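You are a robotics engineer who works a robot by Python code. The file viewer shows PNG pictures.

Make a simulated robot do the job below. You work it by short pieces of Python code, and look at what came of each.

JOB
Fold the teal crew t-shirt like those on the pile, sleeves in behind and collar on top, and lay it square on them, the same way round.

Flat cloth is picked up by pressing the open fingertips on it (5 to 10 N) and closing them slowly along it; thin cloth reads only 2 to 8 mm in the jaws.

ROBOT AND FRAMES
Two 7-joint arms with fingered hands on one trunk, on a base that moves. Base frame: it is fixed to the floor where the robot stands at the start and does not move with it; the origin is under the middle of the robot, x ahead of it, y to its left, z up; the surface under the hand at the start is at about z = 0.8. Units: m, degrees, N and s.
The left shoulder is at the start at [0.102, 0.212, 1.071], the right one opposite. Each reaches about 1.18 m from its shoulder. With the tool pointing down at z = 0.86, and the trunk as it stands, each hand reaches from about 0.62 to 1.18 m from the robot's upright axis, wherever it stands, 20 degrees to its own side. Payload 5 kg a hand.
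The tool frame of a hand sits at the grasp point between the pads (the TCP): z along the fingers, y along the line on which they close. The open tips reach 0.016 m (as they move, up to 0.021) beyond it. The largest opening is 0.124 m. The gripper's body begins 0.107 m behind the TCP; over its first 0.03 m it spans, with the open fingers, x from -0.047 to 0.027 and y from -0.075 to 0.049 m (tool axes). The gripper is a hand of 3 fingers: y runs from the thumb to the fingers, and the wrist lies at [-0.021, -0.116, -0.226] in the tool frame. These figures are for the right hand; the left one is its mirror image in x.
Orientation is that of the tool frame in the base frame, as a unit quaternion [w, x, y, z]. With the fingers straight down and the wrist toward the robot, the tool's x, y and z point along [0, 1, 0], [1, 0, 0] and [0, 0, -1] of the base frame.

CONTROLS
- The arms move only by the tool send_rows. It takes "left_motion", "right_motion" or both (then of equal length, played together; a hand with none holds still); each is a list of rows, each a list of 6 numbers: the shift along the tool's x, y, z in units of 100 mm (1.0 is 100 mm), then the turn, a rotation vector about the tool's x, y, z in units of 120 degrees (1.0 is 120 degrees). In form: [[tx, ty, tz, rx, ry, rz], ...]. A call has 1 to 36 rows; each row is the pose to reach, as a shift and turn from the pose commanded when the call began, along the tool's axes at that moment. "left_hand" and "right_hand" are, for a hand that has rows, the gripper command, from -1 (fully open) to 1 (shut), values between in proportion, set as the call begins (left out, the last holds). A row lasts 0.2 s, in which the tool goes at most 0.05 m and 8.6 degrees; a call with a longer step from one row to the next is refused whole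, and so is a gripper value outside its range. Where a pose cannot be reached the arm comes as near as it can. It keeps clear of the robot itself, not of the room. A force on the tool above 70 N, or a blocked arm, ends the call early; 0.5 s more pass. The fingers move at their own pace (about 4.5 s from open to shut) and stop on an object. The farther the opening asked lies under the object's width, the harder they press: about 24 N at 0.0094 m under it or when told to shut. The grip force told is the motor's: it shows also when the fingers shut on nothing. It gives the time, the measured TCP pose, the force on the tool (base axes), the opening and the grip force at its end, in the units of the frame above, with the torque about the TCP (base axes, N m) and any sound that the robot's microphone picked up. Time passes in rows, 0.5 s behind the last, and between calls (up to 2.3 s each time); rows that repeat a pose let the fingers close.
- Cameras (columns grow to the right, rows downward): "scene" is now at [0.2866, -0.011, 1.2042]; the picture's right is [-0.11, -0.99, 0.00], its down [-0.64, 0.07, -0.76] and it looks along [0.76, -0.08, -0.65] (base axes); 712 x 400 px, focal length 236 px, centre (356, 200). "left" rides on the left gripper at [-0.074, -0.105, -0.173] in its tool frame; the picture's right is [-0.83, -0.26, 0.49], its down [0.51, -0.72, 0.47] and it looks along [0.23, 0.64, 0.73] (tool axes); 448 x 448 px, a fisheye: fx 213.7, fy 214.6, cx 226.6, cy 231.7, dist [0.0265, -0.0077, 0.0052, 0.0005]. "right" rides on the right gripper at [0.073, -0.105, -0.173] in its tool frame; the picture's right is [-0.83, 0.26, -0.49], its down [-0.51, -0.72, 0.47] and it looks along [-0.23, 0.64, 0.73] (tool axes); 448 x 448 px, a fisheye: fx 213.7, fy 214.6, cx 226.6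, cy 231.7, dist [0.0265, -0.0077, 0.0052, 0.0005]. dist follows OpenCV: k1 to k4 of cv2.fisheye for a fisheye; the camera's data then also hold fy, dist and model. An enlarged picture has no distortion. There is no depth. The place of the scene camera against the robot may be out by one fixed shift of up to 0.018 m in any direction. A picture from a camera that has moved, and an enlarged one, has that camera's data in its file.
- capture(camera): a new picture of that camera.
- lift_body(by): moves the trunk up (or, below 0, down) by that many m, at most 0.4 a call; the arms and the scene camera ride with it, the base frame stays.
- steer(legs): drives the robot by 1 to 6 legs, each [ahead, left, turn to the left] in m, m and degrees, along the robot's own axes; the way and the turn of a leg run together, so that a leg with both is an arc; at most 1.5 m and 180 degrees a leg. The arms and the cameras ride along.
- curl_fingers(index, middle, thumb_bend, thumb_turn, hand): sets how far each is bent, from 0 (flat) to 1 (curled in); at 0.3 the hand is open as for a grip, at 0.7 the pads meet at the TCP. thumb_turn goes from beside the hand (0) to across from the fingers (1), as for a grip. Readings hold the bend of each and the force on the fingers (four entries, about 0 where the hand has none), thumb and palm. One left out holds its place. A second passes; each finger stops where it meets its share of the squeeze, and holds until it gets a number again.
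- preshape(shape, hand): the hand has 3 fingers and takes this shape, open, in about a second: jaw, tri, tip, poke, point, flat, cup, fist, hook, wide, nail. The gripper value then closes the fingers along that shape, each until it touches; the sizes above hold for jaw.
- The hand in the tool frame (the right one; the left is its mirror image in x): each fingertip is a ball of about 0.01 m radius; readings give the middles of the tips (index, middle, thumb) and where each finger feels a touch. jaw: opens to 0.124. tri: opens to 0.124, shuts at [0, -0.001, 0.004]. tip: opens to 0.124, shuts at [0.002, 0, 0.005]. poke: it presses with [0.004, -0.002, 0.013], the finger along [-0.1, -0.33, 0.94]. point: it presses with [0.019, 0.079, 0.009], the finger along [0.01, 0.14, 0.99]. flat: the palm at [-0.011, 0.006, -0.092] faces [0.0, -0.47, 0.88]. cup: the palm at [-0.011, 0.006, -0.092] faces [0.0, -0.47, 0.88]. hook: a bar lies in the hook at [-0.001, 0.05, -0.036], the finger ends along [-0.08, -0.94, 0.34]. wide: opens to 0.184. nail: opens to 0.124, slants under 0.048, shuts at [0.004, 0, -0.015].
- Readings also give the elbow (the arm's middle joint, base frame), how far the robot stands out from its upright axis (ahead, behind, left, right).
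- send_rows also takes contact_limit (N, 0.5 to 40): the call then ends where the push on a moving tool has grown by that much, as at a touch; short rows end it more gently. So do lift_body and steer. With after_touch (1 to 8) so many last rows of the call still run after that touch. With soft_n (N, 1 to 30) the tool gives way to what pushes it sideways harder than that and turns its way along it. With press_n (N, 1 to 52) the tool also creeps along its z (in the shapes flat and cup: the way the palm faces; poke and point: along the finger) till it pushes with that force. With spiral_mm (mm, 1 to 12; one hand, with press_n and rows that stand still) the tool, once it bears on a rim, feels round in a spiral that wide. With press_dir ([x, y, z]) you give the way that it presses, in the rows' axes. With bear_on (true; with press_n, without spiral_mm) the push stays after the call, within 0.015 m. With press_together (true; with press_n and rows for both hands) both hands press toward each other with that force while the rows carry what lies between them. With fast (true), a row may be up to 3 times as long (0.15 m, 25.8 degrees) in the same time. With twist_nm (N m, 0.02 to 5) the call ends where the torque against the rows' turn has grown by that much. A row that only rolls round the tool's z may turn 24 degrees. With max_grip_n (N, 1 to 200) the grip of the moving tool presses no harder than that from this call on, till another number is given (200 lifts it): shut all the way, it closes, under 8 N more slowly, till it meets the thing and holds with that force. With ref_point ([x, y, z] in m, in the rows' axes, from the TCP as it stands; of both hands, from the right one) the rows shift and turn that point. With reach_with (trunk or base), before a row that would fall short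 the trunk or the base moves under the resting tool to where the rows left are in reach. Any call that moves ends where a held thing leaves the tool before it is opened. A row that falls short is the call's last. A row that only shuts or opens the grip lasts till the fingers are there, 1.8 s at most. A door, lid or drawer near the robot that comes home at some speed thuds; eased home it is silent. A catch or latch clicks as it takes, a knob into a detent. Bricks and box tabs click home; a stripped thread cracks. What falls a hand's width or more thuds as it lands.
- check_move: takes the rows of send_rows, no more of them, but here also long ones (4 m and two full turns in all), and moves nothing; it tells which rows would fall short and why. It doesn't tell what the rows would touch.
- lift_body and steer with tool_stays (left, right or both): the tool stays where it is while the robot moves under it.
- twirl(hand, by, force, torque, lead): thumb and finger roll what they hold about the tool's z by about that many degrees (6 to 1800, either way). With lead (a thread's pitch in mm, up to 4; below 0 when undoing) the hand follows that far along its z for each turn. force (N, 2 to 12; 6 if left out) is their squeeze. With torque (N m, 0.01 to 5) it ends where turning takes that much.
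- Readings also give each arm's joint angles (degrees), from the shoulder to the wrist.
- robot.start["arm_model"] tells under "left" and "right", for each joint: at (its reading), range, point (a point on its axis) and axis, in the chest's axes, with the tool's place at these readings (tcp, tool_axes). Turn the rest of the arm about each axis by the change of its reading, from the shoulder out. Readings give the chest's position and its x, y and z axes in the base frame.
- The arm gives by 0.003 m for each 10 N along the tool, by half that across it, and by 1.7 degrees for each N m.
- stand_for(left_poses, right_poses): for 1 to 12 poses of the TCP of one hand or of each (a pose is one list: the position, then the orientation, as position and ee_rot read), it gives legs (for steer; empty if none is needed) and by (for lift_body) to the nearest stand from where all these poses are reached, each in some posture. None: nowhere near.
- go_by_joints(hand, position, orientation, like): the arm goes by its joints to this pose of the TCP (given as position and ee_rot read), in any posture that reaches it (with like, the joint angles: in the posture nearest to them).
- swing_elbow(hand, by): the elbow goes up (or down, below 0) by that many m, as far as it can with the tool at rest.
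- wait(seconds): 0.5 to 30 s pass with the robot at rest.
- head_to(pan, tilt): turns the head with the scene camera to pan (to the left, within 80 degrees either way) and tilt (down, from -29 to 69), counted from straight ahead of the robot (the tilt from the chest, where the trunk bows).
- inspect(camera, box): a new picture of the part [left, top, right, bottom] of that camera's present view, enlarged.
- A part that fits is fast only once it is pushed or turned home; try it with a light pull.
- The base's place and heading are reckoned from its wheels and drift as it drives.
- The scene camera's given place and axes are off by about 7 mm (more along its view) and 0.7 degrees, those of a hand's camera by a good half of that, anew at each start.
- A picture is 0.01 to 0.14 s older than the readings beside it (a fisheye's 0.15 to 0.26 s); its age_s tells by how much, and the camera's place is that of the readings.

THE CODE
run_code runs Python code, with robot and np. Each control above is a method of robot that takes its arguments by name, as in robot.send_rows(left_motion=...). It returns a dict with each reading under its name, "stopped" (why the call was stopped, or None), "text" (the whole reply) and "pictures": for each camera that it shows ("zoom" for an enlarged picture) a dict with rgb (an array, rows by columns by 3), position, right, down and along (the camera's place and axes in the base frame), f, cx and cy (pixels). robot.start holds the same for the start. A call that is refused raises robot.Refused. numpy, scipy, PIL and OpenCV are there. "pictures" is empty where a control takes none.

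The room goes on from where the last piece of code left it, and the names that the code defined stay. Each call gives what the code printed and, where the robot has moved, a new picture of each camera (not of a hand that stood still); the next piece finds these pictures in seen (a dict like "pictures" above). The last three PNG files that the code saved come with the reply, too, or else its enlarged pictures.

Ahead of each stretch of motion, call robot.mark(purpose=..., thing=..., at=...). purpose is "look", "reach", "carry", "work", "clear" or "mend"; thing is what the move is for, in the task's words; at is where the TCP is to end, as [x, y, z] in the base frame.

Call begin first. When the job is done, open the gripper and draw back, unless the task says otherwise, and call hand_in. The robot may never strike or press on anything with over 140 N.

Request:
begin()

```text
The code runs in /workdir/runs/start0.
time: 0.0
left_position: [0.6742, 0.316, 1.0593]
left_ee_rot: [-0.002, 0.707, 0.707, -0.001]
left_ft_force: [0.0, 0.0, 0.0]
left_moment: [0.0, 0.0, 0.0]
left_gripper_width: 0.1238
left_finger_force: 0.1
left_shape: jaw
left_bend: [0.3, 0.3, 0.3, 0.97]
left_finger forces: [0.1, 0.0, 0.0, 0.1, 0.1, 0.0]
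left_fingertips: [[-0.0089, 0.0712, 0.0037], [0.0165, 0.0719, 0.0046], [0.0002, -0.072, 0.0022]]
left_joint angles: [115.4, 64.7, -46.0, 120.4, 73.2, -98.2, 46.7]
left_elbow: [0.33, 0.6328, 1.049]
right_position: [0.6699, -0.3866, 1.0857]
right_ee_rot: [-0.001, 0.705, 0.709, -0.002]
right_ft_force: [0.0, 0.0, 0.0]
right_moment: [0.0, 0.0, 0.0]
right_gripper_width: 0.1237
right_finger_force: 0.0
right_shape: jaw
right_bend: [0.3, 0.3, 0.3, 0.97]
right_finger forces: [0.0, 0.0, 0.0, 0.1, 0.0, 0.0]
right_fingertips: [[0.0087, 0.0708, 0.0043], [-0.0158, 0.0723, 0.0046], [-0.0001, -0.0721, 0.0016]]
right_joint angles: [27.6, 117.2, 24.6, 116.0, 97.5, -60.1, 39.9]
right_elbow: [0.1721, -0.6299, 1.295]
trunk travel left (down, up): [-0.259, 0.305]
robot x, y, heading: [0.0042, 0.0024, -0.0]
stands out: [0.77, 0.3, 0.73, 0.73]
chest position: [0.0865, 0.0, 1.0825]
chest axes: [[0.7992, 0.0, -0.601], [-0.0001, 1.0, 0.0], [0.601, 0.0, 0.7992]]
head pan, tilt: [-6.1, 40.4]
at 0 s; pictures: scene, right, left
```

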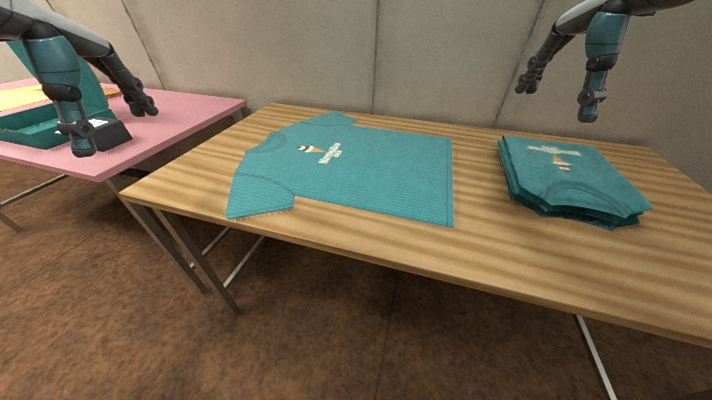

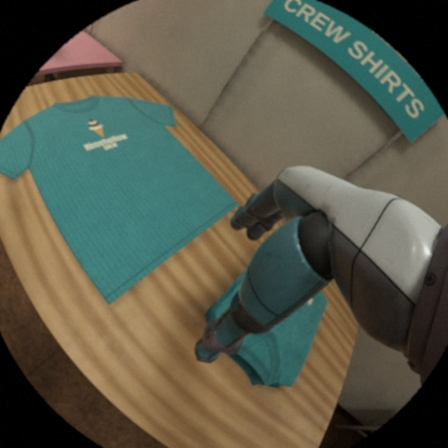

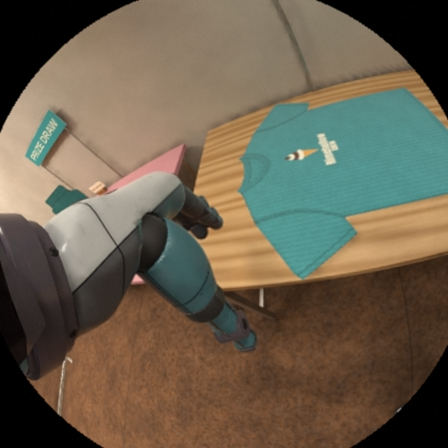

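```python
import pickle
from PIL import Image
print(robot.start.keys())
sp=robot.start['pictures']
for k,v in sp.items(): print(k,{a:b for a,b in v.items() if a!='rgb'})
z1=robot.inspect(camera='scene',box=[480,110,680,250])
z2=robot.inspect(camera='scene',box=[205,90,475,250])
for z in (z1,z2): print({a:(b if a!='rgb' else b.shape) for a,b in z['pictures']['zoom'].items()})
print(robot.start['arm_model'])
```

```text
dict_keys(['stopped', 'text', 'time', 'left_position', 'left_ee_rot', 'left_ft_force', 'left_moment', 'left_gripper_width', 'left_finger_force', 'left_shape', 'left_bend', 'left_finger forces', 'left_fingertips', 'left_joint angles', 'left_elbow', 'right_position', 'right_ee_rot', 'right_ft_force', 'right_moment', 'right_gripper_width', 'right_finger_force', 'right_shape', 'right_bend', 'right_finger forces', 'right_fingertips', 'right_joint angles', 'right_elbow', 'trunk travel left (down, up)', 'robot x, y, heading', 'stands out', 'chest position', 'chest axes', 'head pan, tilt', 'pictures', 'arm_model'])
scene {'position': array([ 0.2866, -0.011 ,  1.2042]), 'right': array([-0.1054, -0.9944,  0.    ]), 'down': array([-0.644 ,  0.0683, -0.762 ]), 'along': array([ 0.7577, -0.0803, -0.6476]), 'f': 236.3, 'cx': 356.0, 'cy': 200.0, 'age_s': 0.02}
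right {'position': array([ 0.5651, -0.313 ,  1.2591]), 'right': array([ 0.2686, -0.828 ,  0.4923]), 'down': array([-0.7207, -0.5119, -0.4677]), 'along': array([ 0.6392, -0.2291, -0.7341]), 'f': 213.7, 'cx': 226.6, 'cy': 231.7, 'fy': 214.6, 'dist': array([ 0.0265, -0.0077,  0.0052,  0.0005]), 'model': 'fisheye', 'age_s': 0.193}
left {'position': array([0.5701, 0.2429, 1.2329]), 'right': array([-0.2647, -0.8291, -0.4925]), 'down': array([-0.7241,  0.5082, -0.4663]), 'along': array([ 0.6368,  0.2331, -0.7349]), 'f': 213.7, 'cx': 226.6, 'cy': 231.7, 'fy': 214.6, 'dist': array([ 0.0265, -0.0077,  0.0052,  0.0005]), 'model': 'fisheye', 'age_s': 0.193}
{'position': array([ 0.2866, -0.011 ,  1.2042]), 'right': array([-0.1054, -0.9944,  0.    ]), 'down': array([-0.644 ,  0.0683, -0.762 ]), 'along': array([ 0.7577, -0.0803, -0.6476]), 'f': 675.2, 'cx': -284.0, 'cy': 257.1, 'age_s': 0.02, 'rgb': (400, 712, 3)}
{'position': array([ 0.2866, -0.011 ,  1.2042]), 'right': array([-0.1054, -0.9944,  0.    ]), 'down': array([-0.644 ,  0.0683, -0.762 ]), 'along': array([ 0.7577, -0.0803, -0.6476]), 'f': 590.8, 'cx': 396.0, 'cy': 275.0, 'age_s': 0.02, 'rgb': (400, 712, 3)}
{'left': {'at': [115.37, 64.74, -45.96, 120.37, 73.15, -98.22, 46.71], 'range': [[-66.0, 170.0], [-23.0, 147.0], [-147.0, 147.0], [2.0, 144.0], [-164.0, 164.0], [-115.0, 115.0], [-172.0, 172.0]], 'point': [[0.02, 0.1279, 0.0], [0.02, 0.2117, 0.0], [0.0753, 0.3415, 0.0262], [0.2149, 0.6333, 0.12], [0.2398, 0.5538, 0.2397], [0.2563, 0.337, 0.4468], [0.3091, 0.3371, 0.4313]], 'axis': [[0.0, -1.0, 0.0], [-0.4285, 0.0, 0.9035], [-0.3856, -0.9043, -0.1829], [0.8761, -0.2967, -0.3801], [-0.0549, 0.7219, -0.6898], [-0.2047, -0.6843, -0.6999], [-0.9594, -0.0015, 0.282]], 'slides': [False, False, False, False, False, False, False],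 'tcp': [0.4838, 0.3161, 0.3348], 'tool_axes': [[-0.0009, 1.0, 0.0022], [0.8026, -0.0006, 0.5965], [0.5965, 0.0024, -0.8026]]}, 'right': {'at': [27.64, 117.25, 24.61, 115.98, 97.49, -60.13, 39.93], 'range': [[-66.0, 170.0], [-23.0, 147.0], [-147.0, 147.0], [2.0, 144.0], [-164.0, 164.0], [-115.0, 115.0], [-172.0, 172.0]], 'point': [[0.02, -0.128, 0.0], [0.02, -0.2117, 0.0], [-0.0105, -0.3393, 0.0582], [-0.0589, -0.6302, 0.2209], [0.0379, -0.5767, 0.316], [0.2369, -0.4083, 0.465], [0.2897, -0.4081, 0.4496]], 'axis': [[0.0, -1.0, 0.0], [-0.8859, 0.0, -0.4639], [-0.2124, -0.889, 0.4056], [-0.7439, 0.4162, 0.5229], [0.6627, 0.5608, 0.4964], [0.1828, -0.7639, 0.6189], [0.9598, 0.0023, -0.2807]], 'slides': [False, False, False, False, False, False, False], 'tcp': [0.4644, -0.3865, 0.3533], 'tool_axes': [[-0.0035, 1.0, -0.0038], [0.8018, 0.0051, 0.5976], [0.5976, -0.0009, -0.8018]]}}
at 0 s; pictures: 002_zoom.png, 003_zoom.png
```

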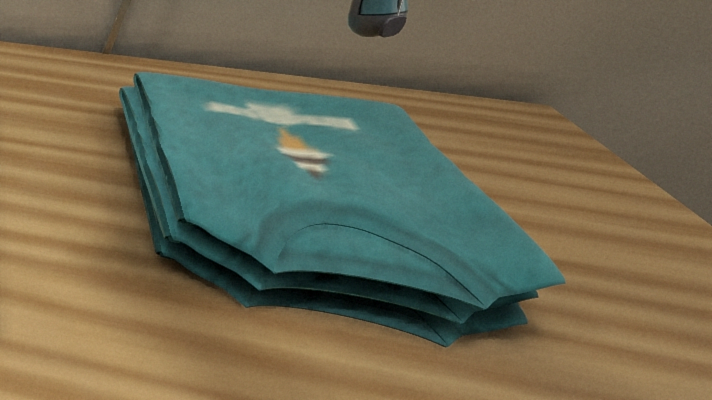

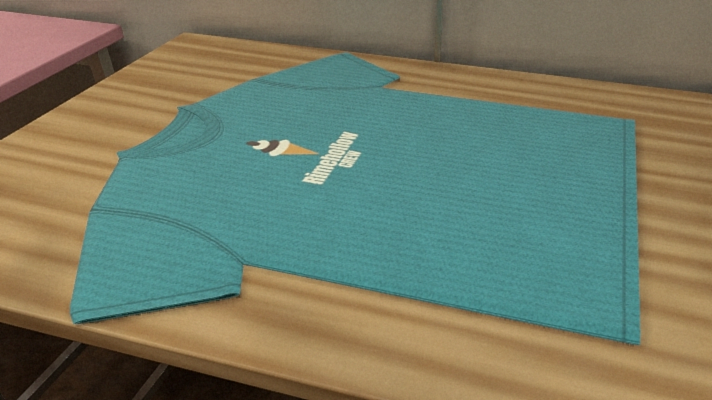

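```python
import cv2
def proj(c,P):
    P=np.asarray(P,float); d=P-c['position']
    x=d@c['right']; y=d@c['down']; z=d@c['along']
    if c.get('model')=='fisheye':
        r=np.hypot(x,y); th=np.arctan2(r,z); k=c['dist']
        td=th*(1+k[0]*th**2+k[1]*th**4+k[2]*th**6+k[3]*th**8)
        s=td/np.maximum(r,1e-9)
        return np.stack([c['f']*x*s+c['cx'],c['fy']*y*s+c['cy']],-1)
    z=np.where(z>1e-3,z,1e-3)
    return np.stack([c['f']*x/z+c['cx'],c['f']*y/z+c['cy']],-1)
def ray(c,u,v):
    if c.get('model')=='fisheye':
        a=(u-c['cx'])/c['f']; b=(v-c['cy'])/c['fy']; td=np.hypot(a,b); k=c['dist']; th=td
        for i in range(30): th=td/(1+k[0]*th**2+k[1]*th**4+k[2]*th**6+k[3]*th**8)
        d=np.sin(th)*(a*c['right']+b*c['down'])/max(td,1e-9)+np.cos(th)*c['along']
    else:
        d=(u-c['cx'])/c['f']*c['right']+(v-c['cy'])/c['f']*c['down']+c['along']
    return d/np.linalg.norm(d)
def onz(c,u,v,z):
    d=ray(c,u,v); return c['position']+d*(z-c['position'][2])/d[2]
def tri(obs):
    A=np.zeros((3,3));b=np.zeros(3)
    for c,u,v in obs:
        d=ray(c,u,v);M=np.eye(3)-np.outer(d,d);A+=M;b+=M@c['position']
    P=np.linalg.solve(A,b)
    return P,[np.round(proj(c,P)-[u,v],1) for c,u,v in obs]
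def topdown(c,z,xr=(0.4,1.35),yr=(-0.85,0.65),res=0.0015,grid=0.1):
    xs=np.arange(xr[1],xr[0],-res); ys=np.arange(yr[1],yr[0],-res)
    X,Y=np.meshgrid(xs,ys,indexing='ij')
    uv=proj(c,np.stack([X,Y,np.full_like(X,z)],-1)).astype(np.float32)
    im=cv2.remap(np.ascontiguousarray(c['rgb']),uv[...,0],uv[...,1],cv2.INTER_CUBIC)
    if grid:
        ov=im.copy()
        for gx in np.arange(np.ceil(xr[0]/grid)*grid,xr[1],grid):
            r=int(round((xr[1]-gx)/res)); cv2.line(ov,(0,r),(im.shape[1],r),(255,255,255),1); cv2.putText(im,'%.2f'%gx,(2,r-2),0,0.4,(255,255,0),1);cv2.putText(ov,'%.2f'%gx,(2,r-2),0,0.4,(255,255,0),1)
        for gy in np.arange(np.ceil(yr[0]/grid)*grid,yr[1],grid):
            q=int(round((yr[1]-gy)/res)); cv2.line(ov,(q,0),(q,im.shape[0]),(255,255,255),1); cv2.putText(im,'%.2f'%gy,(q+2,12),0,0.4,(255,255,0),1);cv2.putText(ov,'%.2f'%gy,(q+2,12),0,0.4,(255,255,0),1)
        im=cv2.addWeighted(im,0.7,ov,0.3,0)
    return im
def save(im,n): Image.fromarray(im).save(n)
for k in sp: save(topdown(sp[k],0.8),'td_%s.png'%k)
```

```text
at 0 s; pictures: td_scene.png, td_right.png, td_left.png
```

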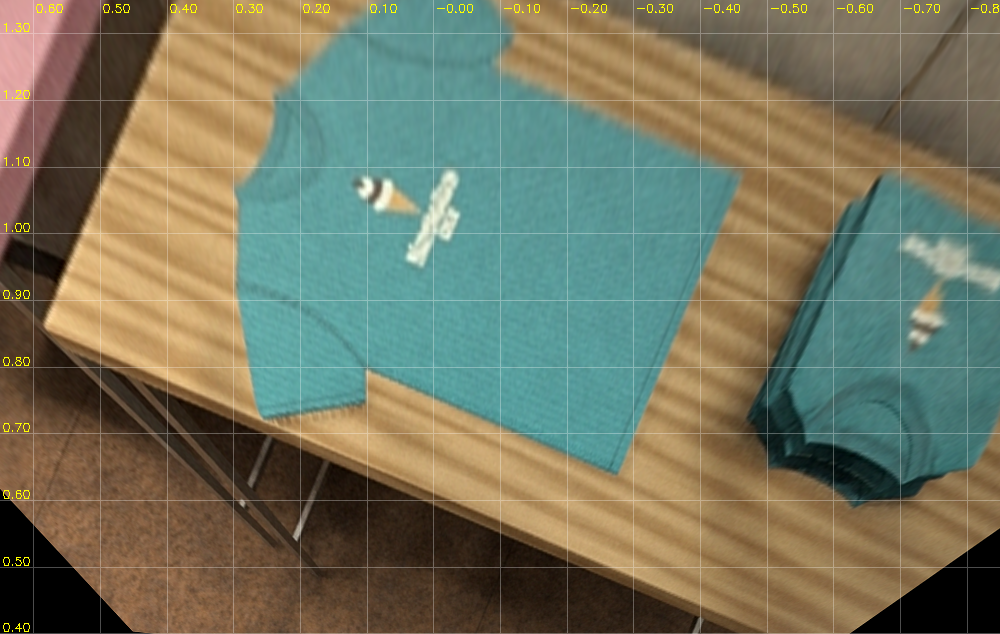

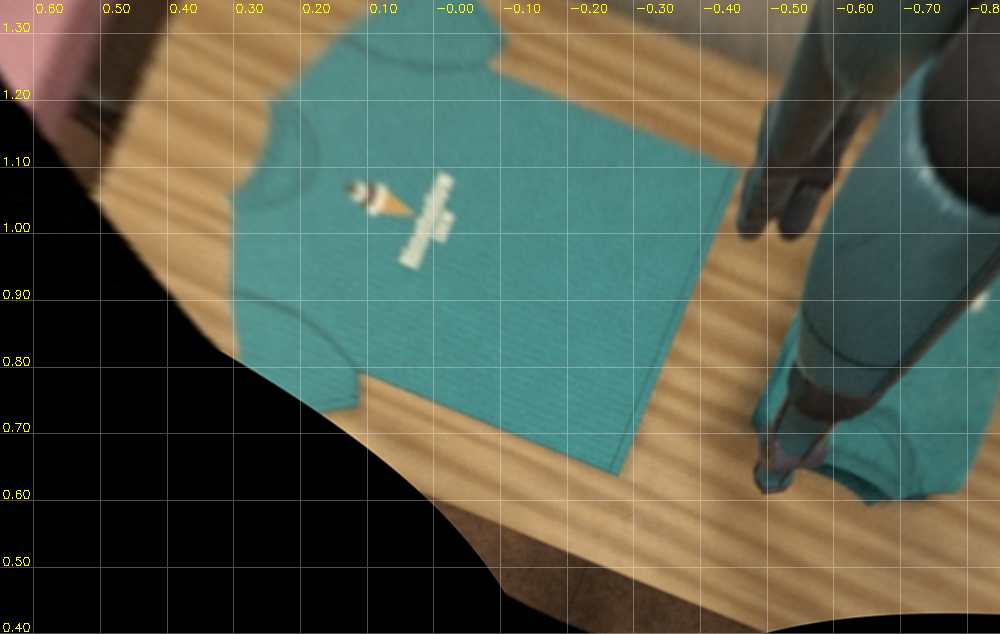

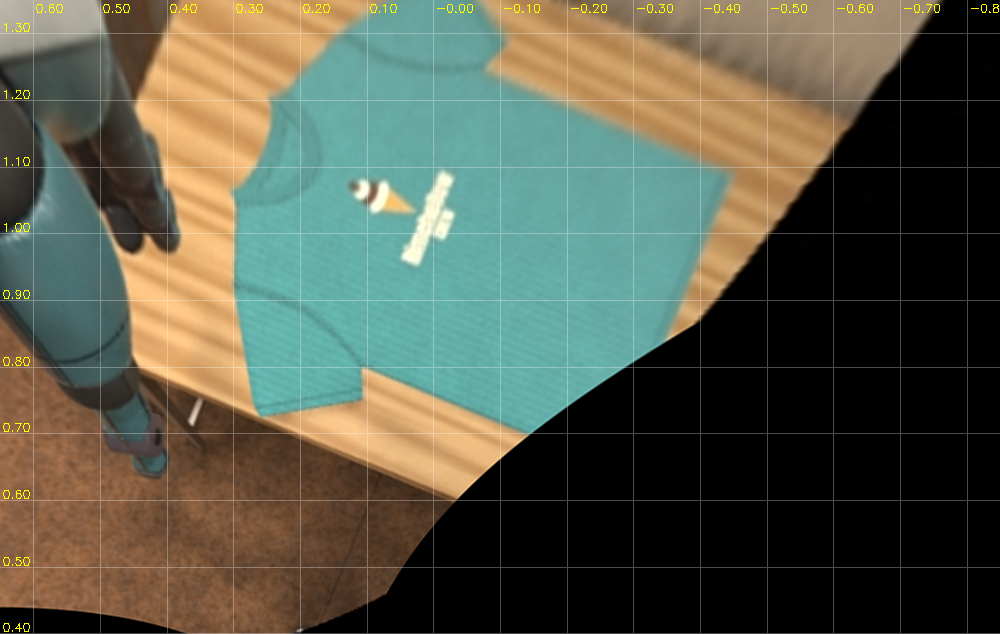

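```python
# table frame: a = away from robot across the table, b = to the left along the table
TH=np.radians(-22.5)
def setT(th):
    global TH,EA,EB
    TH=th;EA=np.array([np.cos(th),np.sin(th),0]);EB=np.array([-np.sin(th),np.cos(th),0])
setT(TH)
def T2B(a,b,z): return a*EA+b*EB+np.array([0,0,z])
def B2T(P): P=np.asarray(P); return np.array([P@EA,P@EB,P[2]])
def tdT(c,z,ar=(0.45,1.45),br=(-0.85,0.95),res=0.0015,grid=0.1):
    xs=np.arange(ar[1],ar[0],-res); ys=np.arange(br[1],br[0],-res)
    X,Y=np.meshgrid(xs,ys,indexing='ij')
    P=X[...,None]*EA+Y[...,None]*EB+np.array([0,0,z])
    uv=proj(c,P).astype(np.float32)
    im=cv2.remap(np.ascontiguousarray(c['rgb']),uv[...,0],uv[...,1],cv2.INTER_CUBIC)
    if grid:
        ov=im.copy()
        for gx in np.arange(np.ceil(ar[0]/grid)*grid,ar[1],grid):
            r=int(round((ar[1]-gx)/res)); cv2.line(ov,(0,r),(im.shape[1],r),(255,255,255),1)
            for m in (im,ov): cv2.putText(m,'%.2f'%gx,(2,r-2),0,0.4,(255,255,0),1)
        for gy in np.arange(np.ceil(br[0]/grid)*grid,br[1],grid):
            q=int(round((br[1]-gy)/res)); cv2.line(ov,(q,0),(q,im.shape[0]),(255,255,255),1)
            for m in (im,ov): cv2.putText(m,'%.2f'%gy,(q+2,12),0,0.4,(255,255,0),1)
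        im=cv2.addWeighted(im,0.7,ov,0.3,0)
    return im
save(tdT(sp['scene'],0.8),'a.png')
z3=robot.inspect(camera='scene',box=[490,160,590,230])['pictures']['zoom']
z4=robot.inspect(camera='right',box=[190,260,340,410])['pictures']['zoom']
save(z3['rgb'],'b.png');save(z4['rgb'],'c.png')
```

```text
at 0 s; pictures: a.png, b.png, c.png
```

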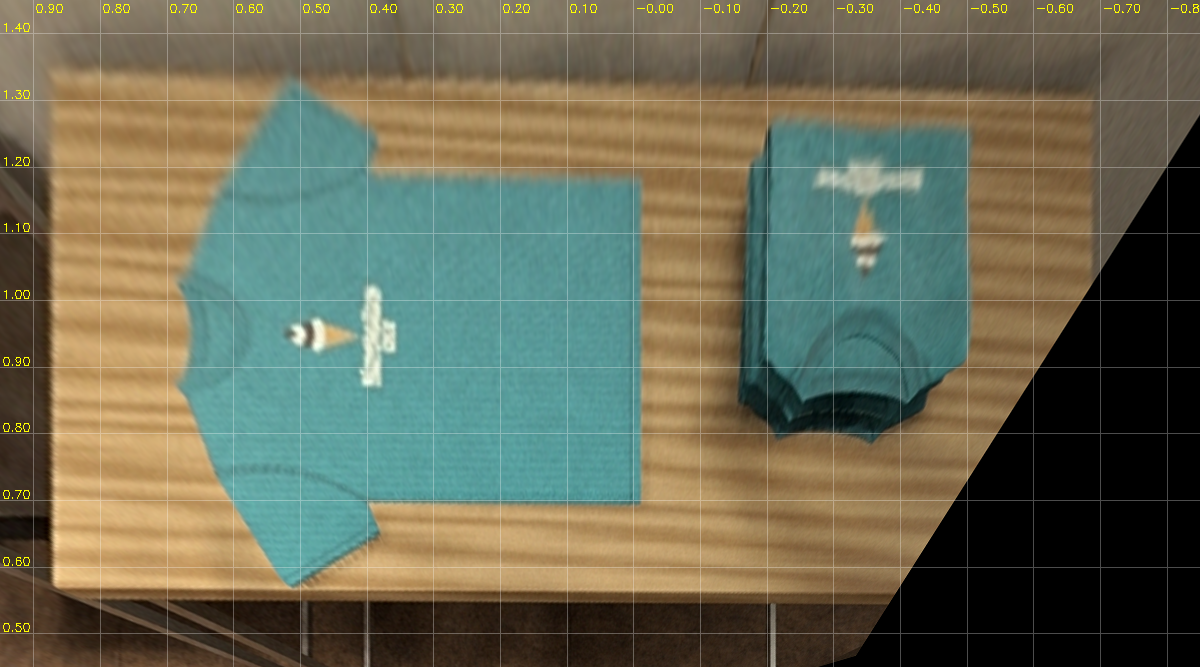

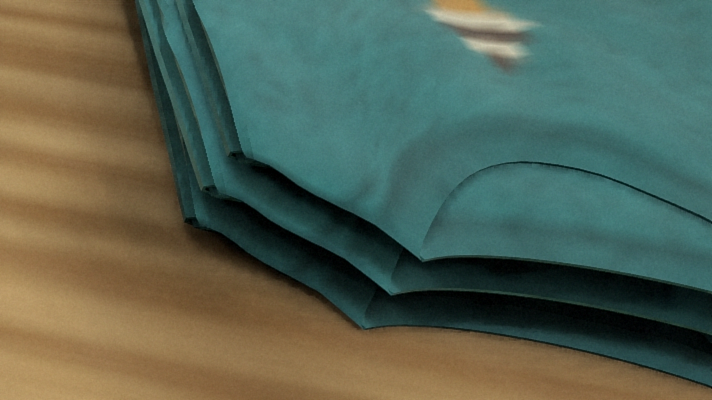

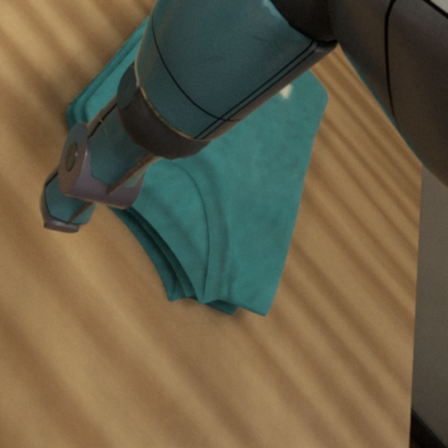

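```python
from scipy.spatial.transform import Rotation as Rot, Slerp
setT(np.radians(-23.5))
def q2R(q): return Rot.from_quat([q[1],q[2],q[3],q[0]]).as_matrix()
def R2q(R):
    x,y,z,w=Rot.from_matrix(R).as_quat(); return [w,x,y,z]
def Rdown(yaw=0,tilt=0,roll=0):
    # yaw (deg) from table a-axis, tilt: fingers swing toward +y of the tool
    R0=np.array([[0,1,0],[1,0,0],[0,0,-1.]]).T
    return Rot.from_euler('z',TH+np.radians(yaw)).as_matrix()@R0@Rot.from_euler('x',-np.radians(tilt)).as_matrix()@Rot.from_euler('y',np.radians(roll)).as_matrix()
def pose(a,b,z,yaw=0,tilt=0): return [float(v) for v in list(T2B(a,b,z))+R2q(Rdown(yaw,tilt))]
sc=sp['scene']; zz=z2['pictures']['zoom']
pts=dict(neckN=(118,153),neckF=(181,107),shN=(91,210),tipN=(73,322),cuffN=(240,295),pitN=(244,264),hemN=(640,345),hemF=(635,120),pitF=(385,88),cuffF=(401,78),tipF=(345,53))
for k,(u,v) in pts.items(): print(k,np.round(B2T(onz(zz,u,v,0.803)),3))
print('pink',[np.round(B2T(onz(sc,u,v,0.8)),2) for u,v in [(98,178),(245,100),(0,155)]])
L=[pose(1.08,0.62,0.80),pose(0.86,0.62,1.06),pose(1.13,0.62,0.82),pose(0.81,0.62,0.8),pose(1.06,0.62,1.06)]
Rr=[pose(1.08,0.02,0.80),pose(0.86,0.02,1.06),pose(1.13,0.02,0.82),pose(0.81,0.02,0.8),pose(1.06,0.02,1.06)]
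r=robot.stand_for(left_poses=L,right_poses=Rr); print(r)
za=robot.inspect(camera='scene',box=[410,195,470,235])['pictures']['zoom']
zb=robot.inspect(camera='scene',box=[220,180,310,230])['pictures']['zoom']
zc=robot.inspect(camera='right',box=[80,220,180,320])['pictures']['zoom']
```

```text
neckN [0.851 0.691 0.803]
neckF [1.006 0.692 0.803]
shN [0.723 0.632 0.803]
tipN [0.558 0.52  0.803]
cuffN [0.641 0.386 0.803]
pitN [0.686 0.407 0.803]
hemN [0.69  0.002 0.803]
hemF [1.173 0.009 0.803]
pitF [1.172 0.408 0.803]
cuffF [1.221 0.395 0.803]
tipF [1.303 0.53  0.803]
pink [array([0.59, 1.01, 0.8 ]), array([1.32, 1.05, 0.8 ]), array([0.58, 1.47, 0.8 ])]
{'stopped': None, 'text': 'legs: [[0.3, 0.15, 0.0], [0.0, 0.0, -15.0]]\nby: 0.0', 'legs': [[0.3, 0.15, 0.0], [0.0, 0.0, -15.0]], 'by': 0.0, 'pictures': {}}
at 0 s; pictures: scene, 007_zoom.png, 008_zoom.png, 009_zoom.png
```

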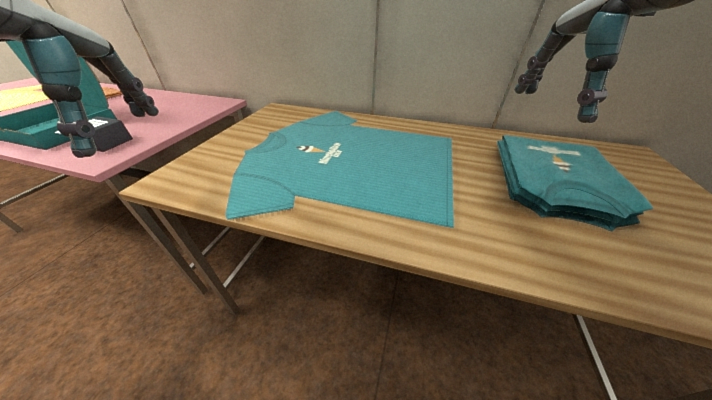

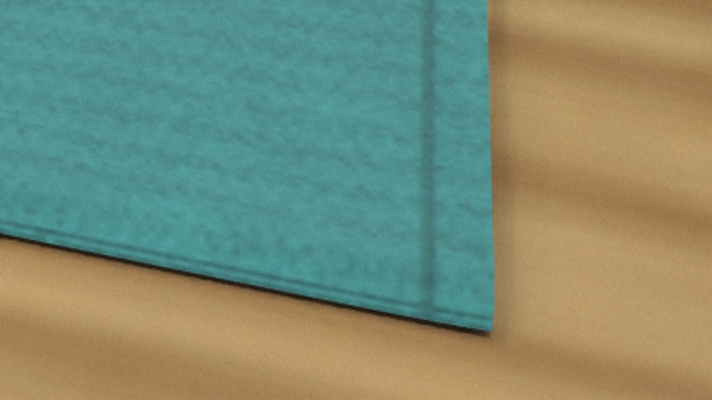

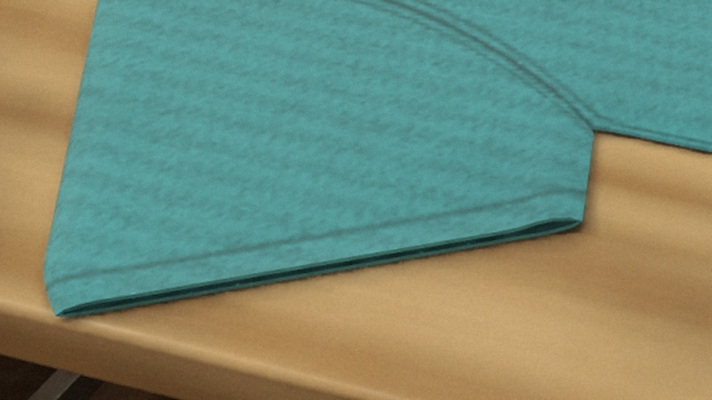

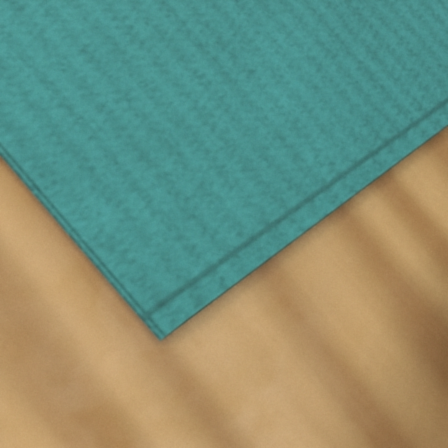

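```python
from scipy.optimize import least_squares
AM=robot.start['arm_model']
def fk(hand,q):
    m=AM[hand]; R=np.eye(3); t=np.zeros(3); pts=[]
    for i in range(7):
        p=np.array(m['point'][i]); ax=np.array(m['axis'][i]); ax=ax/np.linalg.norm(ax)
        pts.append(R@p+t)
        Ri=Rot.from_rotvec(ax*np.radians(q[i]-m['at'][i])).as_matrix()
        t=R@(p-Ri@p)+t; R=R@Ri
    return R@np.array(m['tcp'])+t, R@np.array(m['tool_axes']).T, np.array(pts)
CH0=(np.array(robot.start['chest position'])-np.array([0.0042,0.0024,0]),np.array(robot.start['chest axes']).T)
def chest_at(a,b,hd,dz=0):
    Rz=Rot.from_euler('z',TH+np.radians(hd)).as_matrix()
    return T2B(a,b,dz)+Rz@CH0[0], Rz@CH0[1]
def ik(hand,ch,P,R,q0,w=0.0005):
    rg=np.array(AM[hand]['range']); q0=np.clip(np.array(q0,float),rg[:,0]+1.1,rg[:,1]-1.1)
    def f(q):
        p,r,_=fk(hand,q); p=ch[0]+ch[1]@p; r=ch[1]@r
        return np.r_[(p-P)*10,Rot.from_matrix(r@R.T).as_rotvec()*2,(q-q0)*w*0.1]
    s=least_squares(f,q0,bounds=(rg[:,0]+1,rg[:,1]-1),max_nfev=60)
    e=f(s.x); pts=fk(hand,s.x)[2]
    return s.x,np.linalg.norm(e[:3])/10,np.degrees(np.linalg.norm(e[3:6])/2),ch[0]+ch[1]@pts[3]
for h in ('left','right'):
    p,r,pts=fk(h,AM[h]['at']); print(h,CH0[0]+CH0[1]@p,np.round(CH0[1]@r,2))
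def track(hand,ch,way,q,n=4,pr=True):
    prev=None
    for w in way:
        seq=[w] if prev is None else [np.array(prev)+(np.array(w)-np.array(prev))*k/n for k in range(1,n+1)]
        for s in seq: q,ep,er,el=ik(hand,ch,T2B(*s[:3]),Rdown(*s[3:]),q)
        if pr: print(hand,np.round(w,2),np.round(q).astype(int),'err %.3f %.1f'%(ep,er),'elbow',np.round(B2T(el),2))
        prev=w
    return q
ch=chest_at(0.15,0.32,0)
qL=track('left',ch,[(0.82,0.63,1.06,0,0),(1.07,0.62,0.81,0,0),(0.86,0.62,1.06,0,0),(1.11,0.62,0.82,0,0),(0.82,0.62,0.81,0,0),(0.82,0.62,0.81,0,25),(1.06,0.62,1.06,0,0),(1.06,0.32,0.9,-90,0),(1.06,0.32,0.81,-90,0)],AM['left']['at'])
qR=track('right',ch,[(0.82,-0.06,1.08,0,0),(1.07,0.02,0.81,0,0),(0.86,0.02,1.06,0,0),(1.11,0.02,0.82,0,0),(0.82,0.02,0.81,0,0),(0.82,0.02,0.81,0,25),(1.06,0.02,1.06,0,0),(0.84,0.32,0.9,-90,0),(0.84,0.32,0.81,-90,0)],AM['right']['at'])
```

```text
left [0.67013615 0.3137     1.05930836] [[ 0.    1.   -0.01]
 [ 1.   -0.    0.  ]
 [ 0.   -0.01 -1.  ]]
right [ 0.66582043 -0.3889      1.08575296] [[-0.01  1.   -0.  ]
 [ 1.    0.01 -0.  ]
 [-0.   -0.   -1.  ]]
left [0.82 0.63 1.06 0.   0.  ] [115  65 -46 121  73 -98  47] err 0.000 0.0 elbow [0.48 0.95 1.05]
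left [1.07 0.62 0.81 0.   0.  ] [103  47 -58  87  52 -72  35] err 0.000 0.0 elbow [0.58 0.86 0.95]
left [0.86 0.62 1.06 0.   0.  ] [117  60 -48 116  70 -98  46] err 0.000 0.0 elbow [0.51 0.93 1.05]
left [1.11 0.62 0.82 0.   0.  ] [106  43 -59  79  53 -71  31] err 0.000 0.0 elbow [0.6  0.83 0.96]
left [0.82 0.62 0.81 0.   0.  ] [ 93  71 -57 128  52 -75  55] err 0.000 0.0 elbow [0.41 0.97 0.98]
left [ 0.82  0.62  0.81  0.   25.  ] [ 82  78 -58 137  16 -60  75] err 0.000 0.0 elbow [0.35 0.99 0.99]
left [1.06 0.62 1.06 0.   0.  ] [121  43 -52  83  60 -91  30] err 0.000 0.0 elbow [0.62 0.83 1.05]
left [  1.06   0.32   0.9  -90.     0.  ] [114  16 -51  58  89 -89 -52] err 0.000 0.0 elbow [0.71 0.63 0.98]
left [  1.06   0.32   0.81 -90.     0.  ] [108  16 -52  58  88 -85 -56] err 0.000 0.0 elbow [0.7  0.63 0.94]
right [ 0.82 -0.06  1.08  0.    0.  ] [ 26 118  25 117  97 -59  42] err 0.000 0.0 elbow [ 0.32 -0.31  1.3 ]
right [1.07 0.02 0.81 0.   0.  ] [-21 144  32  87  86 -29  56] err 0.000 0.0 elbow [ 0.6  -0.16  1.25]
right [0.86 0.02 1.06 0.   0.  ] [ 16 129  30 116  96 -52  52] err 0.000 0.0 elbow [ 0.39 -0.26  1.35]
right [1.11 0.02 0.82 0.   0.  ] [-25 146  36  79  94 -31  47] err 0.000 0.0 elbow [ 0.62 -0.14  1.24]
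right [0.82 0.02 0.81 0.   0.  ] [ -5 121  27 128  55 -46  80] err 0.000 0.0 elbow [ 0.45 -0.3   1.24]
right [8.2e-01 2.0e-02 8.1e-01 0.0e+00 2.5e+01] [-17 108  32 138   9 -56 100] err 0.000 0.0 elbow [ 0.4  -0.34  1.14]
right [1.06 0.02 1.06 0.   0.  ] [-12 138  50  83  99 -54  37] err 0.000 0.0 elbow [ 0.54 -0.19  1.3 ]
right [  0.84   0.32   0.9  -90.     0.  ] [ -45  146   90  114   88 -107  165] err 0.057 20.8 elbow [ 0.66 -0.13  1.13]
right [  0.84   0.32   0.81 -90.     0.  ] [ -54  146   90  114   79 -106  166] err 0.057 20.6 elbow [ 0.66 -0.13  1.06]
at 0 s; pictures: none, as the robot has not moved
```

```python
qR0=track('right',ch,[(0.82,-0.06,1.08,0,0),(0.82,0.02,0.9,0,0)],AM['right']['at'],pr=False)
qL0=track('left',ch,[(0.82,0.63,1.06,0,0),(0.82,0.62,0.9,0,0)],AM['left']['at'],pr=False)
def track2(hand,way,q,n=6,pr=True):
    prev=None
    for w in way:
        w=np.array(w,float)
        seq=[w] if prev is None else [prev+(w-prev)*k/n for k in range(1,n+1)]
        for s in seq: q,ep,er,el=ik(hand,chest_at(*s[5:]),T2B(*s[:3]),Rdown(*s[3:5]),q)
        if pr: print(hand,np.round(w,2).tolist(),np.round(q).astype(int),'err %.3f %.1f'%(ep,er),'elbow',np.round(B2T(el),2))
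        prev=w
    return q
for st in [(0.15,0.32,-30,0),(0.15,0.55,-30,0),(0.15,0.6,-45,0),(0.1,0.7,-45,0),(0.15,0.6,0,0),(0.1,0.55,-20,0)]:
    print(st)
    track2('right',[(0.82,0.02,0.9,0,0,0.15,0.32,0,0),(0.84,0.32,0.81,-90,0)+st,(0.84,0.32,1.22,-90,0)+st],qR0)
    track2('left',[(0.82,0.62,0.9,0,0,0.15,0.32,0,0),(1.06,0.32,0.81,-90,0)+st,(1.06,0.32,1.22,-90,0)+st],qL0)
```

```text
(0.15, 0.32, -30, 0)
right [0.82, 0.02, 0.9, 0.0, 0.0, 0.15, 0.32, 0.0, 0.0] [  7 123  25 128  70 -47  71] err 0.000 0.0 elbow [ 0.41 -0.29  1.29]
right [0.84, 0.32, 0.81, -90.0, 0.0, 0.15, 0.32, -30.0, 0.0] [-62 146  90 127  57 -65 149] err 0.201 57.7 elbow [ 0.37 -0.33  1.  ]
right [0.84, 0.32, 1.22, -90.0, 0.0, 0.15, 0.32, -30.0, 0.0] [-14 146  90 120 101 -63 143] err 0.204 59.8 elbow [ 0.29 -0.28  1.33]
left [0.82, 0.62, 0.9, 0.0, 0.0, 0.15, 0.32, 0.0, 0.0] [101  70 -52 127  61 -83  52] err 0.000 0.0 elbow [0.43 0.97 1.  ]
left [1.06, 0.32, 0.81, -90.0, 0.0, 0.15, 0.32, -30.0, 0.0] [ 95  63 -48  82 102 -75 -49] err 0.000 0.0 elbow [0.73 0.7  0.96]
left [1.06, 0.32, 1.22, -90.0, 0.0, 0.15, 0.32, -30.0, 0.0] [ 136   49  -48   60   98 -109  -39] err 0.000 0.0 elbow [0.79 0.59 1.15]
(0.15, 0.55, -30, 0)
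right [0.82, 0.02, 0.9, 0.0, 0.0, 0.15, 0.32, 0.0, 0.0] [  7 123  25 128  70 -47  71] err 0.000 0.0 elbow [ 0.41 -0.29  1.29]
right [0.84, 0.32, 0.81, -90.0, 0.0, 0.15, 0.55, -30.0, 0.0] [-57 146  90 118  60 -84 140] err 0.102 35.1 elbow [ 0.37 -0.1   1.04]
right [0.84, 0.32, 1.22, -90.0, 0.0, 0.15, 0.55, -30.0, 0.0] [-17 146  90 109  94 -85 130] err 0.113 39.7 elbow [ 0.3  -0.06  1.32]
left [0.82, 0.62, 0.9, 0.0, 0.0, 0.15, 0.32, 0.0, 0.0] [101  70 -52 127  61 -83  52] err 0.000 0.0 elbow [0.43 0.97 1.  ]
left [1.06, 0.32, 0.81, -90.0, 0.0, 0.15, 0.55, -30.0, 0.0] [104  42 -54  73  89 -74 -37] err 0.000 0.0 elbow [0.8  0.76 0.94]
left [1.06, 0.32, 1.22, -90.0, 0.0, 0.15, 0.55, -30.0, 0.0] [ 139   30  -52   49   92 -100  -34] err 0.000 0.0 elbow [0.81 0.66 1.18]
(0.15, 0.6, -45, 0)
right [0.82, 0.02, 0.9, 0.0, 0.0, 0.15, 0.32, 0.0, 0.0] [  7 123  25 128  70 -47  71] err 0.000 0.0 elbow [ 0.41 -0.29  1.29]
right [0.84, 0.32, 0.81, -90.0, 0.0, 0.15, 0.6, -45.0, 0.0] [-62 146  90 122  49 -66 131] err 0.165 48.3 elbow [ 0.19 -0.08  1.01]
right [0.84, 0.32, 1.22, -90.0, 0.0, 0.15, 0.6, -45.0, 0.0] [-19 146  90 115  88 -65 125] err 0.171 51.5 elbow [ 0.14 -0.03  1.31]
left [0.82, 0.62, 0.9, 0.0, 0.0, 0.15, 0.32, 0.0, 0.0] [101  70 -52 127  61 -83  52] err 0.000 0.0 elbow [0.43 0.97 1.  ]
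left [1.06, 0.32, 0.81, -90.0, 0.0, 0.15, 0.6, -45.0, 0.0] [ 98  59 -50  79  93 -70 -34] err 0.000 0.0 elbow [0.82 0.79 0.96]
left [1.06, 0.32, 1.22, -90.0, 0.0, 0.15, 0.6, -45.0, 0.0] [ 137   46  -49   57   90 -102  -29] err 0.000 0.0 elbow [0.84 0.67 1.15]
(0.1, 0.7, -45, 0)
right [0.82, 0.02, 0.9, 0.0, 0.0, 0.15, 0.32, 0.0, 0.0] [  7 123  25 128  70 -47  71] err 0.000 0.0 elbow [ 0.41 -0.29  1.29]
right [0.84, 0.32, 0.81, -90.0, 0.0, 0.1, 0.7, -45.0, 0.0] [-61 146  90 113  47 -64 125] err 0.160 45.6 elbow [0.14 0.02 1.02]
right [0.84, 0.32, 1.22, -90.0, 0.0, 0.1, 0.7, -45.0, 0.0] [-24 146  90 108  80 -65 119] err 0.167 50.5 elbow [0.11 0.05 1.28]
left [0.82, 0.62, 0.9, 0.0, 0.0, 0.15, 0.32, 0.0, 0.0] [101  70 -52 127  61 -83  52] err 0.000 0.0 elbow [0.43 0.97 1.  ]
left [1.06, 0.32, 0.81, -90.0, 0.0, 0.1, 0.7, -45.0, 0.0] [106  44 -51  58  87 -73 -40] err 0.000 0.0 elbow [0.78 0.76 0.96]
left [1.06, 0.32, 1.22, -90.0, 0.0, 0.1, 0.7, -45.0, 0.0] [146  27 -54  21  83 -97 -46] err 0.000 0.0 elbow [0.74 0.63 1.24]
(0.15, 0.6, 0, 0)
right [0.82, 0.02, 0.9, 0.0, 0.0, 0.15, 0.32, 0.0, 0.0] [  7 123  25 128  70 -47  71] err 0.000 0.0 elbow [ 0.41 -0.29  1.29]
right [0.84, 0.32, 0.81, -90.0, 0.0, 0.15, 0.6, 0.0, 0.0] [-18 146  40 112  92 -88 155] err 0.000 0.0 elbow [0.6  0.14 1.28]
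right [0.84, 0.32, 1.22, -90.0, 0.0, 0.15, 0.6, 0.0, 0.0] [   6  146   52   94  107 -114  127] err 0.002 1.4 elbow [0.48 0.14 1.41]
left [0.82, 0.62, 0.9, 0.0, 0.0, 0.15, 0.32, 0.0, 0.0] [101  70 -52 127  61 -83  52] err 0.000 0.0 elbow [0.43 0.97 1.  ]
left [1.06, 0.32, 0.81, -90.0, 0.0, 0.15, 0.6, 0.0, 0.0] [119 -13 -65  25  93 -73 -58] err 0.000 0.0 elbow [0.7  0.67 1.02]
left [1.06, 0.32, 1.22, -90.0, 0.0, 0.15, 0.6, 0.0, 0.0] [149 -18 -62   9 104 -85 -54] err 0.025 9.0 elbow [0.65 0.63 1.26]
(0.1, 0.55, -20, 0)
right [0.82, 0.02, 0.9, 0.0, 0.0, 0.15, 0.32, 0.0, 0.0] [  7 123  25 128  70 -47  71] err 0.000 0.0 elbow [ 0.41 -0.29  1.29]
right [0.84, 0.32, 0.81, -90.0, 0.0, 0.1, 0.55, -20.0, 0.0] [-56 146  90 110  63 -94 141] err 0.070 25.2 elbow [ 0.43 -0.05  1.05]
right [0.84, 0.32, 1.22, -90.0, 0.0, 0.1, 0.55, -20.0, 0.0] [-19 146  90 101  91 -98 130] err 0.087 31.5 elbow [ 0.36 -0.03  1.3 ]
left [0.82, 0.62, 0.9, 0.0, 0.0, 0.15, 0.32, 0.0, 0.0] [101  70 -52 127  61 -83  52] err 0.000 0.0 elbow [0.43 0.97 1.  ]
left [1.06, 0.32, 0.81, -90.0, 0.0, 0.1, 0.55, -20.0, 0.0] [111  21 -56  50  88 -77 -49] err 0.000 0.0 elbow [0.73 0.7  0.97]
left [1.06, 0.32, 1.22, -90.0, 0.0, 0.1, 0.55, -20.0, 0.0] [148   4 -46   9  82 -96 -57] err 0.007 2.6 elbow [0.68 0.57 1.26]
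at 0 s; pictures: none, as the robot has not moved
```

```python
p,r,pts=fk('right',AM['left']['at']); print(CH0[0]+CH0[1]@p,np.round(CH0[1]@r,2))
qRlow=track('right',ch,[(0.82,0.02,0.9,0,0)],[101,70,-52,127,61,-83,52])
for st in [(0.15,0.32,0,0),(0.15,0.32,-30,0),(0.15,0.55,-30,0),(0.15,0.6,-45,0),(0.15,0.5,-15,0)]:
    print(st)
    track2('right',[(0.82,0.02,0.9,0,0,0.15,0.32,0,0),(0.84,0.32,0.81,-90,0)+st,(0.84,0.32,1.22,-90,0)+st],qRlow)
    track2('left',[(0.82,0.62,0.9,0,0,0.15,0.32,0,0),(1.06,0.32,0.81,-90,0)+st,(1.06,0.32,1.22,-90,0)+st],qL0)
```

```text
[ 0.67022247 -0.318493    1.05922982] [[-0.    1.   -0.01]
 [ 1.    0.   -0.  ]
 [-0.   -0.01 -1.  ]]
right [0.82 0.02 0.9  0.   0.  ] [101  69 -52 128  61 -84  53] err 0.000 0.0 elbow [ 0.43 -0.33  1.  ]
(0.15, 0.32, 0, 0)
right [0.82, 0.02, 0.9, 0.0, 0.0, 0.15, 0.32, 0.0, 0.0] [101  69 -52 128  61 -84  53] err 0.000 0.0 elbow [ 0.43 -0.33  1.  ]
right [0.84, 0.32, 0.81, -90.0, 0.0, 0.15, 0.32, 0.0, 0.0] [ 135   15 -104   98   90 -114  170] err 0.000 0.0 elbow [0.72 0.01 1.13]
right [0.84, 0.32, 1.22, -90.0, 0.0, 0.15, 0.32, 0.0, 0.0] [ 169   18 -102   87  112 -114  150] err 0.026 14.1 elbow [ 0.6  -0.01  1.38]
left [0.82, 0.62, 0.9, 0.0, 0.0, 0.15, 0.32, 0.0, 0.0] [101  70 -52 127  61 -83  52] err 0.000 0.0 elbow [0.43 0.97 1.  ]
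left [1.06, 0.32, 0.81, -90.0, 0.0, 0.15, 0.32, 0.0, 0.0] [110  18 -58  58  93 -82 -56] err 0.000 0.0 elbow [0.7  0.64 0.95]
left [1.06, 0.32, 1.22, -90.0, 0.0, 0.15, 0.32, 0.0, 0.0] [ 146    2  -55   20   98 -104  -59] err 0.000 0.0 elbow [0.7  0.52 1.24]
(0.15, 0.32, -30, 0)
right [0.82, 0.02, 0.9, 0.0, 0.0, 0.15, 0.32, 0.0, 0.0] [101  69 -52 128  61 -84  53] err 0.000 0.0 elbow [ 0.43 -0.33  1.  ]
right [0.84, 0.32, 0.81, -90.0, 0.0, 0.15, 0.32, -30.0, 0.0] [ 132  -22  -99   75   82 -114  153] err 0.000 0.0 elbow [0.61 0.05 1.1 ]
right [0.84, 0.32, 1.22, -90.0, 0.0, 0.15, 0.32, -30.0, 0.0] [ 169  -17  -91   63  106 -114  133] err 0.016 9.8 elbow [0.5  0.07 1.37]
left [0.82, 0.62, 0.9, 0.0, 0.0, 0.15, 0.32, 0.0, 0.0] [101  70 -52 127  61 -83  52] err 0.000 0.0 elbow [0.43 0.97 1.  ]
left [1.06, 0.32, 0.81, -90.0, 0.0, 0.15, 0.32, -30.0, 0.0] [ 95  63 -48  82 102 -75 -49] err 0.000 0.0 elbow [0.73 0.7  0.96]
left [1.06, 0.32, 1.22, -90.0, 0.0, 0.15, 0.32, -30.0, 0.0] [ 136   49  -48   60   98 -109  -39] err 0.000 0.0 elbow [0.79 0.59 1.15]
(0.15, 0.55, -30, 0)
right [0.82, 0.02, 0.9, 0.0, 0.0, 0.15, 0.32, 0.0, 0.0] [101  69 -52 128  61 -84  53] err 0.000 0.0 elbow [ 0.43 -0.33  1.  ]
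right [0.84, 0.32, 0.81, -90.0, 0.0, 0.15, 0.55, -30.0, 0.0] [ 129    3  -97   90   71 -114  144] err 0.000 0.0 elbow [0.55 0.09 1.09]
right [0.84, 0.32, 1.22, -90.0, 0.0, 0.15, 0.55, -30.0, 0.0] [ 169    0 -101   72  102 -114  121] err 0.004 2.4 elbow [0.46 0.17 1.39]
left [0.82, 0.62, 0.9, 0.0, 0.0, 0.15, 0.32, 0.0, 0.0] [101  70 -52 127  61 -83  52] err 0.000 0.0 elbow [0.43 0.97 1.  ]
left [1.06, 0.32, 0.81, -90.0, 0.0, 0.15, 0.55, -30.0, 0.0] [104  42 -54  73  89 -74 -37] err 0.000 0.0 elbow [0.8  0.76 0.94]
left [1.06, 0.32, 1.22, -90.0, 0.0, 0.15, 0.55, -30.0, 0.0] [ 139   30  -52   49   92 -100  -34] err 0.000 0.0 elbow [0.81 0.66 1.18]
(0.15, 0.6, -45, 0)
right [0.82, 0.02, 0.9, 0.0, 0.0, 0.15, 0.32, 0.0, 0.0] [101  69 -52 128  61 -84  53] err 0.000 0.0 elbow [ 0.43 -0.33  1.  ]
right [0.84, 0.32, 0.81, -90.0, 0.0, 0.15, 0.6, -45.0, 0.0] [ 125  -11  -92   80   61 -114  130] err 0.000 0.0 elbow [0.49 0.14 1.05]
right [0.84, 0.32, 1.22, -90.0, 0.0, 0.15, 0.6, -45.0, 0.0] [ 167  -15  -94   58   96 -114  109] err 0.000 0.0 elbow [0.43 0.25 1.36]
left [0.82, 0.62, 0.9, 0.0, 0.0, 0.15, 0.32, 0.0, 0.0] [101  70 -52 127  61 -83  52] err 0.000 0.0 elbow [0.43 0.97 1.  ]
left [1.06, 0.32, 0.81, -90.0, 0.0, 0.15, 0.6, -45.0, 0.0] [ 98  59 -50  79  93 -70 -34] err 0.000 0.0 elbow [0.82 0.79 0.96]
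left [1.06, 0.32, 1.22, -90.0, 0.0, 0.15, 0.6, -45.0, 0.0] [ 137   46  -49   57   90 -102  -29] err 0.000 0.0 elbow [0.84 0.67 1.15]
(0.15, 0.5, -15, 0)
right [0.82, 0.02, 0.9, 0.0, 0.0, 0.15, 0.32, 0.0, 0.0] [101  69 -52 128  61 -84  53] err 0.000 0.0 elbow [ 0.43 -0.33  1.  ]
right [0.84, 0.32, 0.81, -90.0, 0.0, 0.15, 0.5, -15.0, 0.0] [ 133   16 -101   99   79 -114  155] err 0.000 0.0 elbow [0.61 0.05 1.11]
right [0.84, 0.32, 1.22, -90.0, 0.0, 0.15, 0.5, -15.0, 0.0] [ 169   16 -102   85  104 -114  133] err 0.016 8.4 elbow [0.51 0.08 1.38]
left [0.82, 0.62, 0.9, 0.0, 0.0, 0.15, 0.32, 0.0, 0.0] [101  70 -52 127  61 -83  52] err 0.000 0.0 elbow [0.43 0.97 1.  ]
left [1.06, 0.32, 0.81, -90.0, 0.0, 0.15, 0.5, -15.0, 0.0] [109  25 -59  64  90 -75 -44] err 0.000 0.0 elbow [0.76 0.73 0.95]
left [1.06, 0.32, 1.22, -90.0, 0.0, 0.15, 0.5, -15.0, 0.0] [142  12 -55  34  96 -99 -44] err 0.000 0.0 elbow [0.75 0.63 1.22]
at 0 s; pictures: none, as the robot has not moved
```

```python
def leg_to(cur,a,b,hd):
    x,y,h=cur; h=np.radians(h); th=TH+np.radians(hd)-h
    D=T2B(a,b,0)[:2]-np.array([x,y]); c,s=np.cos(h),np.sin(h); D=np.array([c*D[0]+s*D[1],-s*D[0]+c*D[1]])
    if abs(th)<1e-6: v=D
    else:
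        V=np.array([[np.sin(th),-(1-np.cos(th))],[1-np.cos(th),np.sin(th)]])/th; v=np.linalg.solve(V,D)
    return [float(v[0]),float(v[1]),float(np.degrees(th))]
def rep(r):
    global last
    last=r
    print('t',r['time'],'stopped',r['stopped'])
    for h in ('left','right'):
        print(h,np.round(B2T(r[h+'_position']),4),'F',r[h+'_ft_force'],'w',r[h+'_gripper_width'],'g',r[h+'_finger_force'],'q',r[h+'_joint angles'],'el',np.round(B2T(r[h+'_elbow']),2))
    x,y,hd=r['robot x, y, heading']; print('base',np.round(B2T([x,y,0])[:2],3),round(hd-np.degrees(TH),1),'chest',np.round(B2T(r['chest position']),3),r['chest axes'][0])
leg=leg_to(robot.start['robot x, y, heading'],0.15,0.32,0); print(leg)
robot.mark(purpose='reach',thing='teal crew t-shirt',at=[float(v) for v in T2B(0.82,0.63,1.21)])
r=robot.steer(legs=[leg]); rep(r)
r=robot.lift_body(by=0.15); rep(r); print(r['text'])
```

```text
[0.20986687561004821, 0.28151236424261916, -23.5]
t 3.4 stopped None
left [0.8155 0.628  1.0591] F [0.1, 0.1, 0.0] w 0.1238 g 0.1 q [115.4, 64.7, -46.0, 120.4, 73.2, -98.2, 46.7] el [0.47 0.94 1.05]
right [ 0.816  -0.0747  1.0857] F [0.1, 0.0, 0.0] w 0.1237 g 0.0 q [27.6, 117.2, 24.6, 116.0, 97.5, -60.1, 39.9] el [ 0.32 -0.32  1.29]
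base [0.144 0.309] 0.4 chest [0.23  0.308 1.083] [0.735, -0.3137, -0.6012]
t 5.8 stopped None
left [0.8167 0.6273 1.2075] F [-0.1, 0.2, 0.0] w 0.1238 g 0.0 q [96.8, 54.6, -30.0, 116.5, 65.2, -108.0, 41.0] el [0.5  0.9  1.13]
right [ 0.8166 -0.0753  1.2348] F [-0.3, 0.0, 0.0] w 0.1237 g 0.1 q [16.9, 120.8, 25.0, 112.1, 100.2, -57.4, 38.1] el [ 0.31 -0.31  1.46]
base [0.144 0.309] 0.4 chest [0.204 0.308 1.223] [0.8033, -0.3427, -0.4872]
time: 5.8
left_position: [0.9991, 0.2496, 1.2075]
left_ee_rot: [-0.002, 0.835, 0.55, -0.002]
left_ft_force: [-0.1, 0.2, 0.0]
left_moment: [-0.02, -0.01, 0.0]
left_gripper_width: 0.1238
left_finger_force: 0.0
left_shape: jaw
left_bend: [0.3, 0.3, 0.3, 0.97]
left_finger forces: [0.0, 0.0, 0.1, 0.0, 0.0, 0.0]
left_fingertips: [[-0.0089, 0.0712, 0.0037], [0.0165, 0.0719, 0.0046], [0.0002, -0.072, 0.0022]]
left_joint angles: [96.8, 54.6, -30.0, 116.5, 65.2, -108.0, 41.0]
left_elbow: [0.8161, 0.6269, 1.1319]
right_position: [0.7188, -0.3947, 1.2348]
right_ee_rot: [-0.004, 0.833, 0.554, -0.002]
right_ft_force: [-0.3, 0.0, 0.0]
right_moment: [0.0, -0.04, 0.01]
right_gripper_width: 0.1237
right_finger_force: 0.1
right_shape: jaw
right_bend: [0.3, 0.3, 0.3, 0.97]
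right_finger forces: [0.0, 0.0, 0.0, 0.0, 0.0, 0.0]
right_fingertips: [[0.0087, 0.0708, 0.0043], [-0.0158, 0.0723, 0.0046], [-0.0001, -0.0721, 0.0016]]
right_joint angles: [16.9, 120.8, 25.0, 112.1, 100.2, -57.4, 38.1]
right_elbow: [0.163, -0.4051, 1.4591]
trunk travel left (down, up): [-0.409, 0.155]
robot x, y, heading: [0.2552, 0.226, -23.1]
stands out: [0.77, 0.27, 0.69, 0.71]
chest position: [0.3094, 0.2009, 1.2233]
chest axes: [[0.8033, -0.3427, -0.4872], [0.3924, 0.9198, 0.0], [0.4481, -0.1912, 0.8733]]
head pan, tilt: [-6.1, 40.4]
at 6 s; pictures: scene, right, left
```

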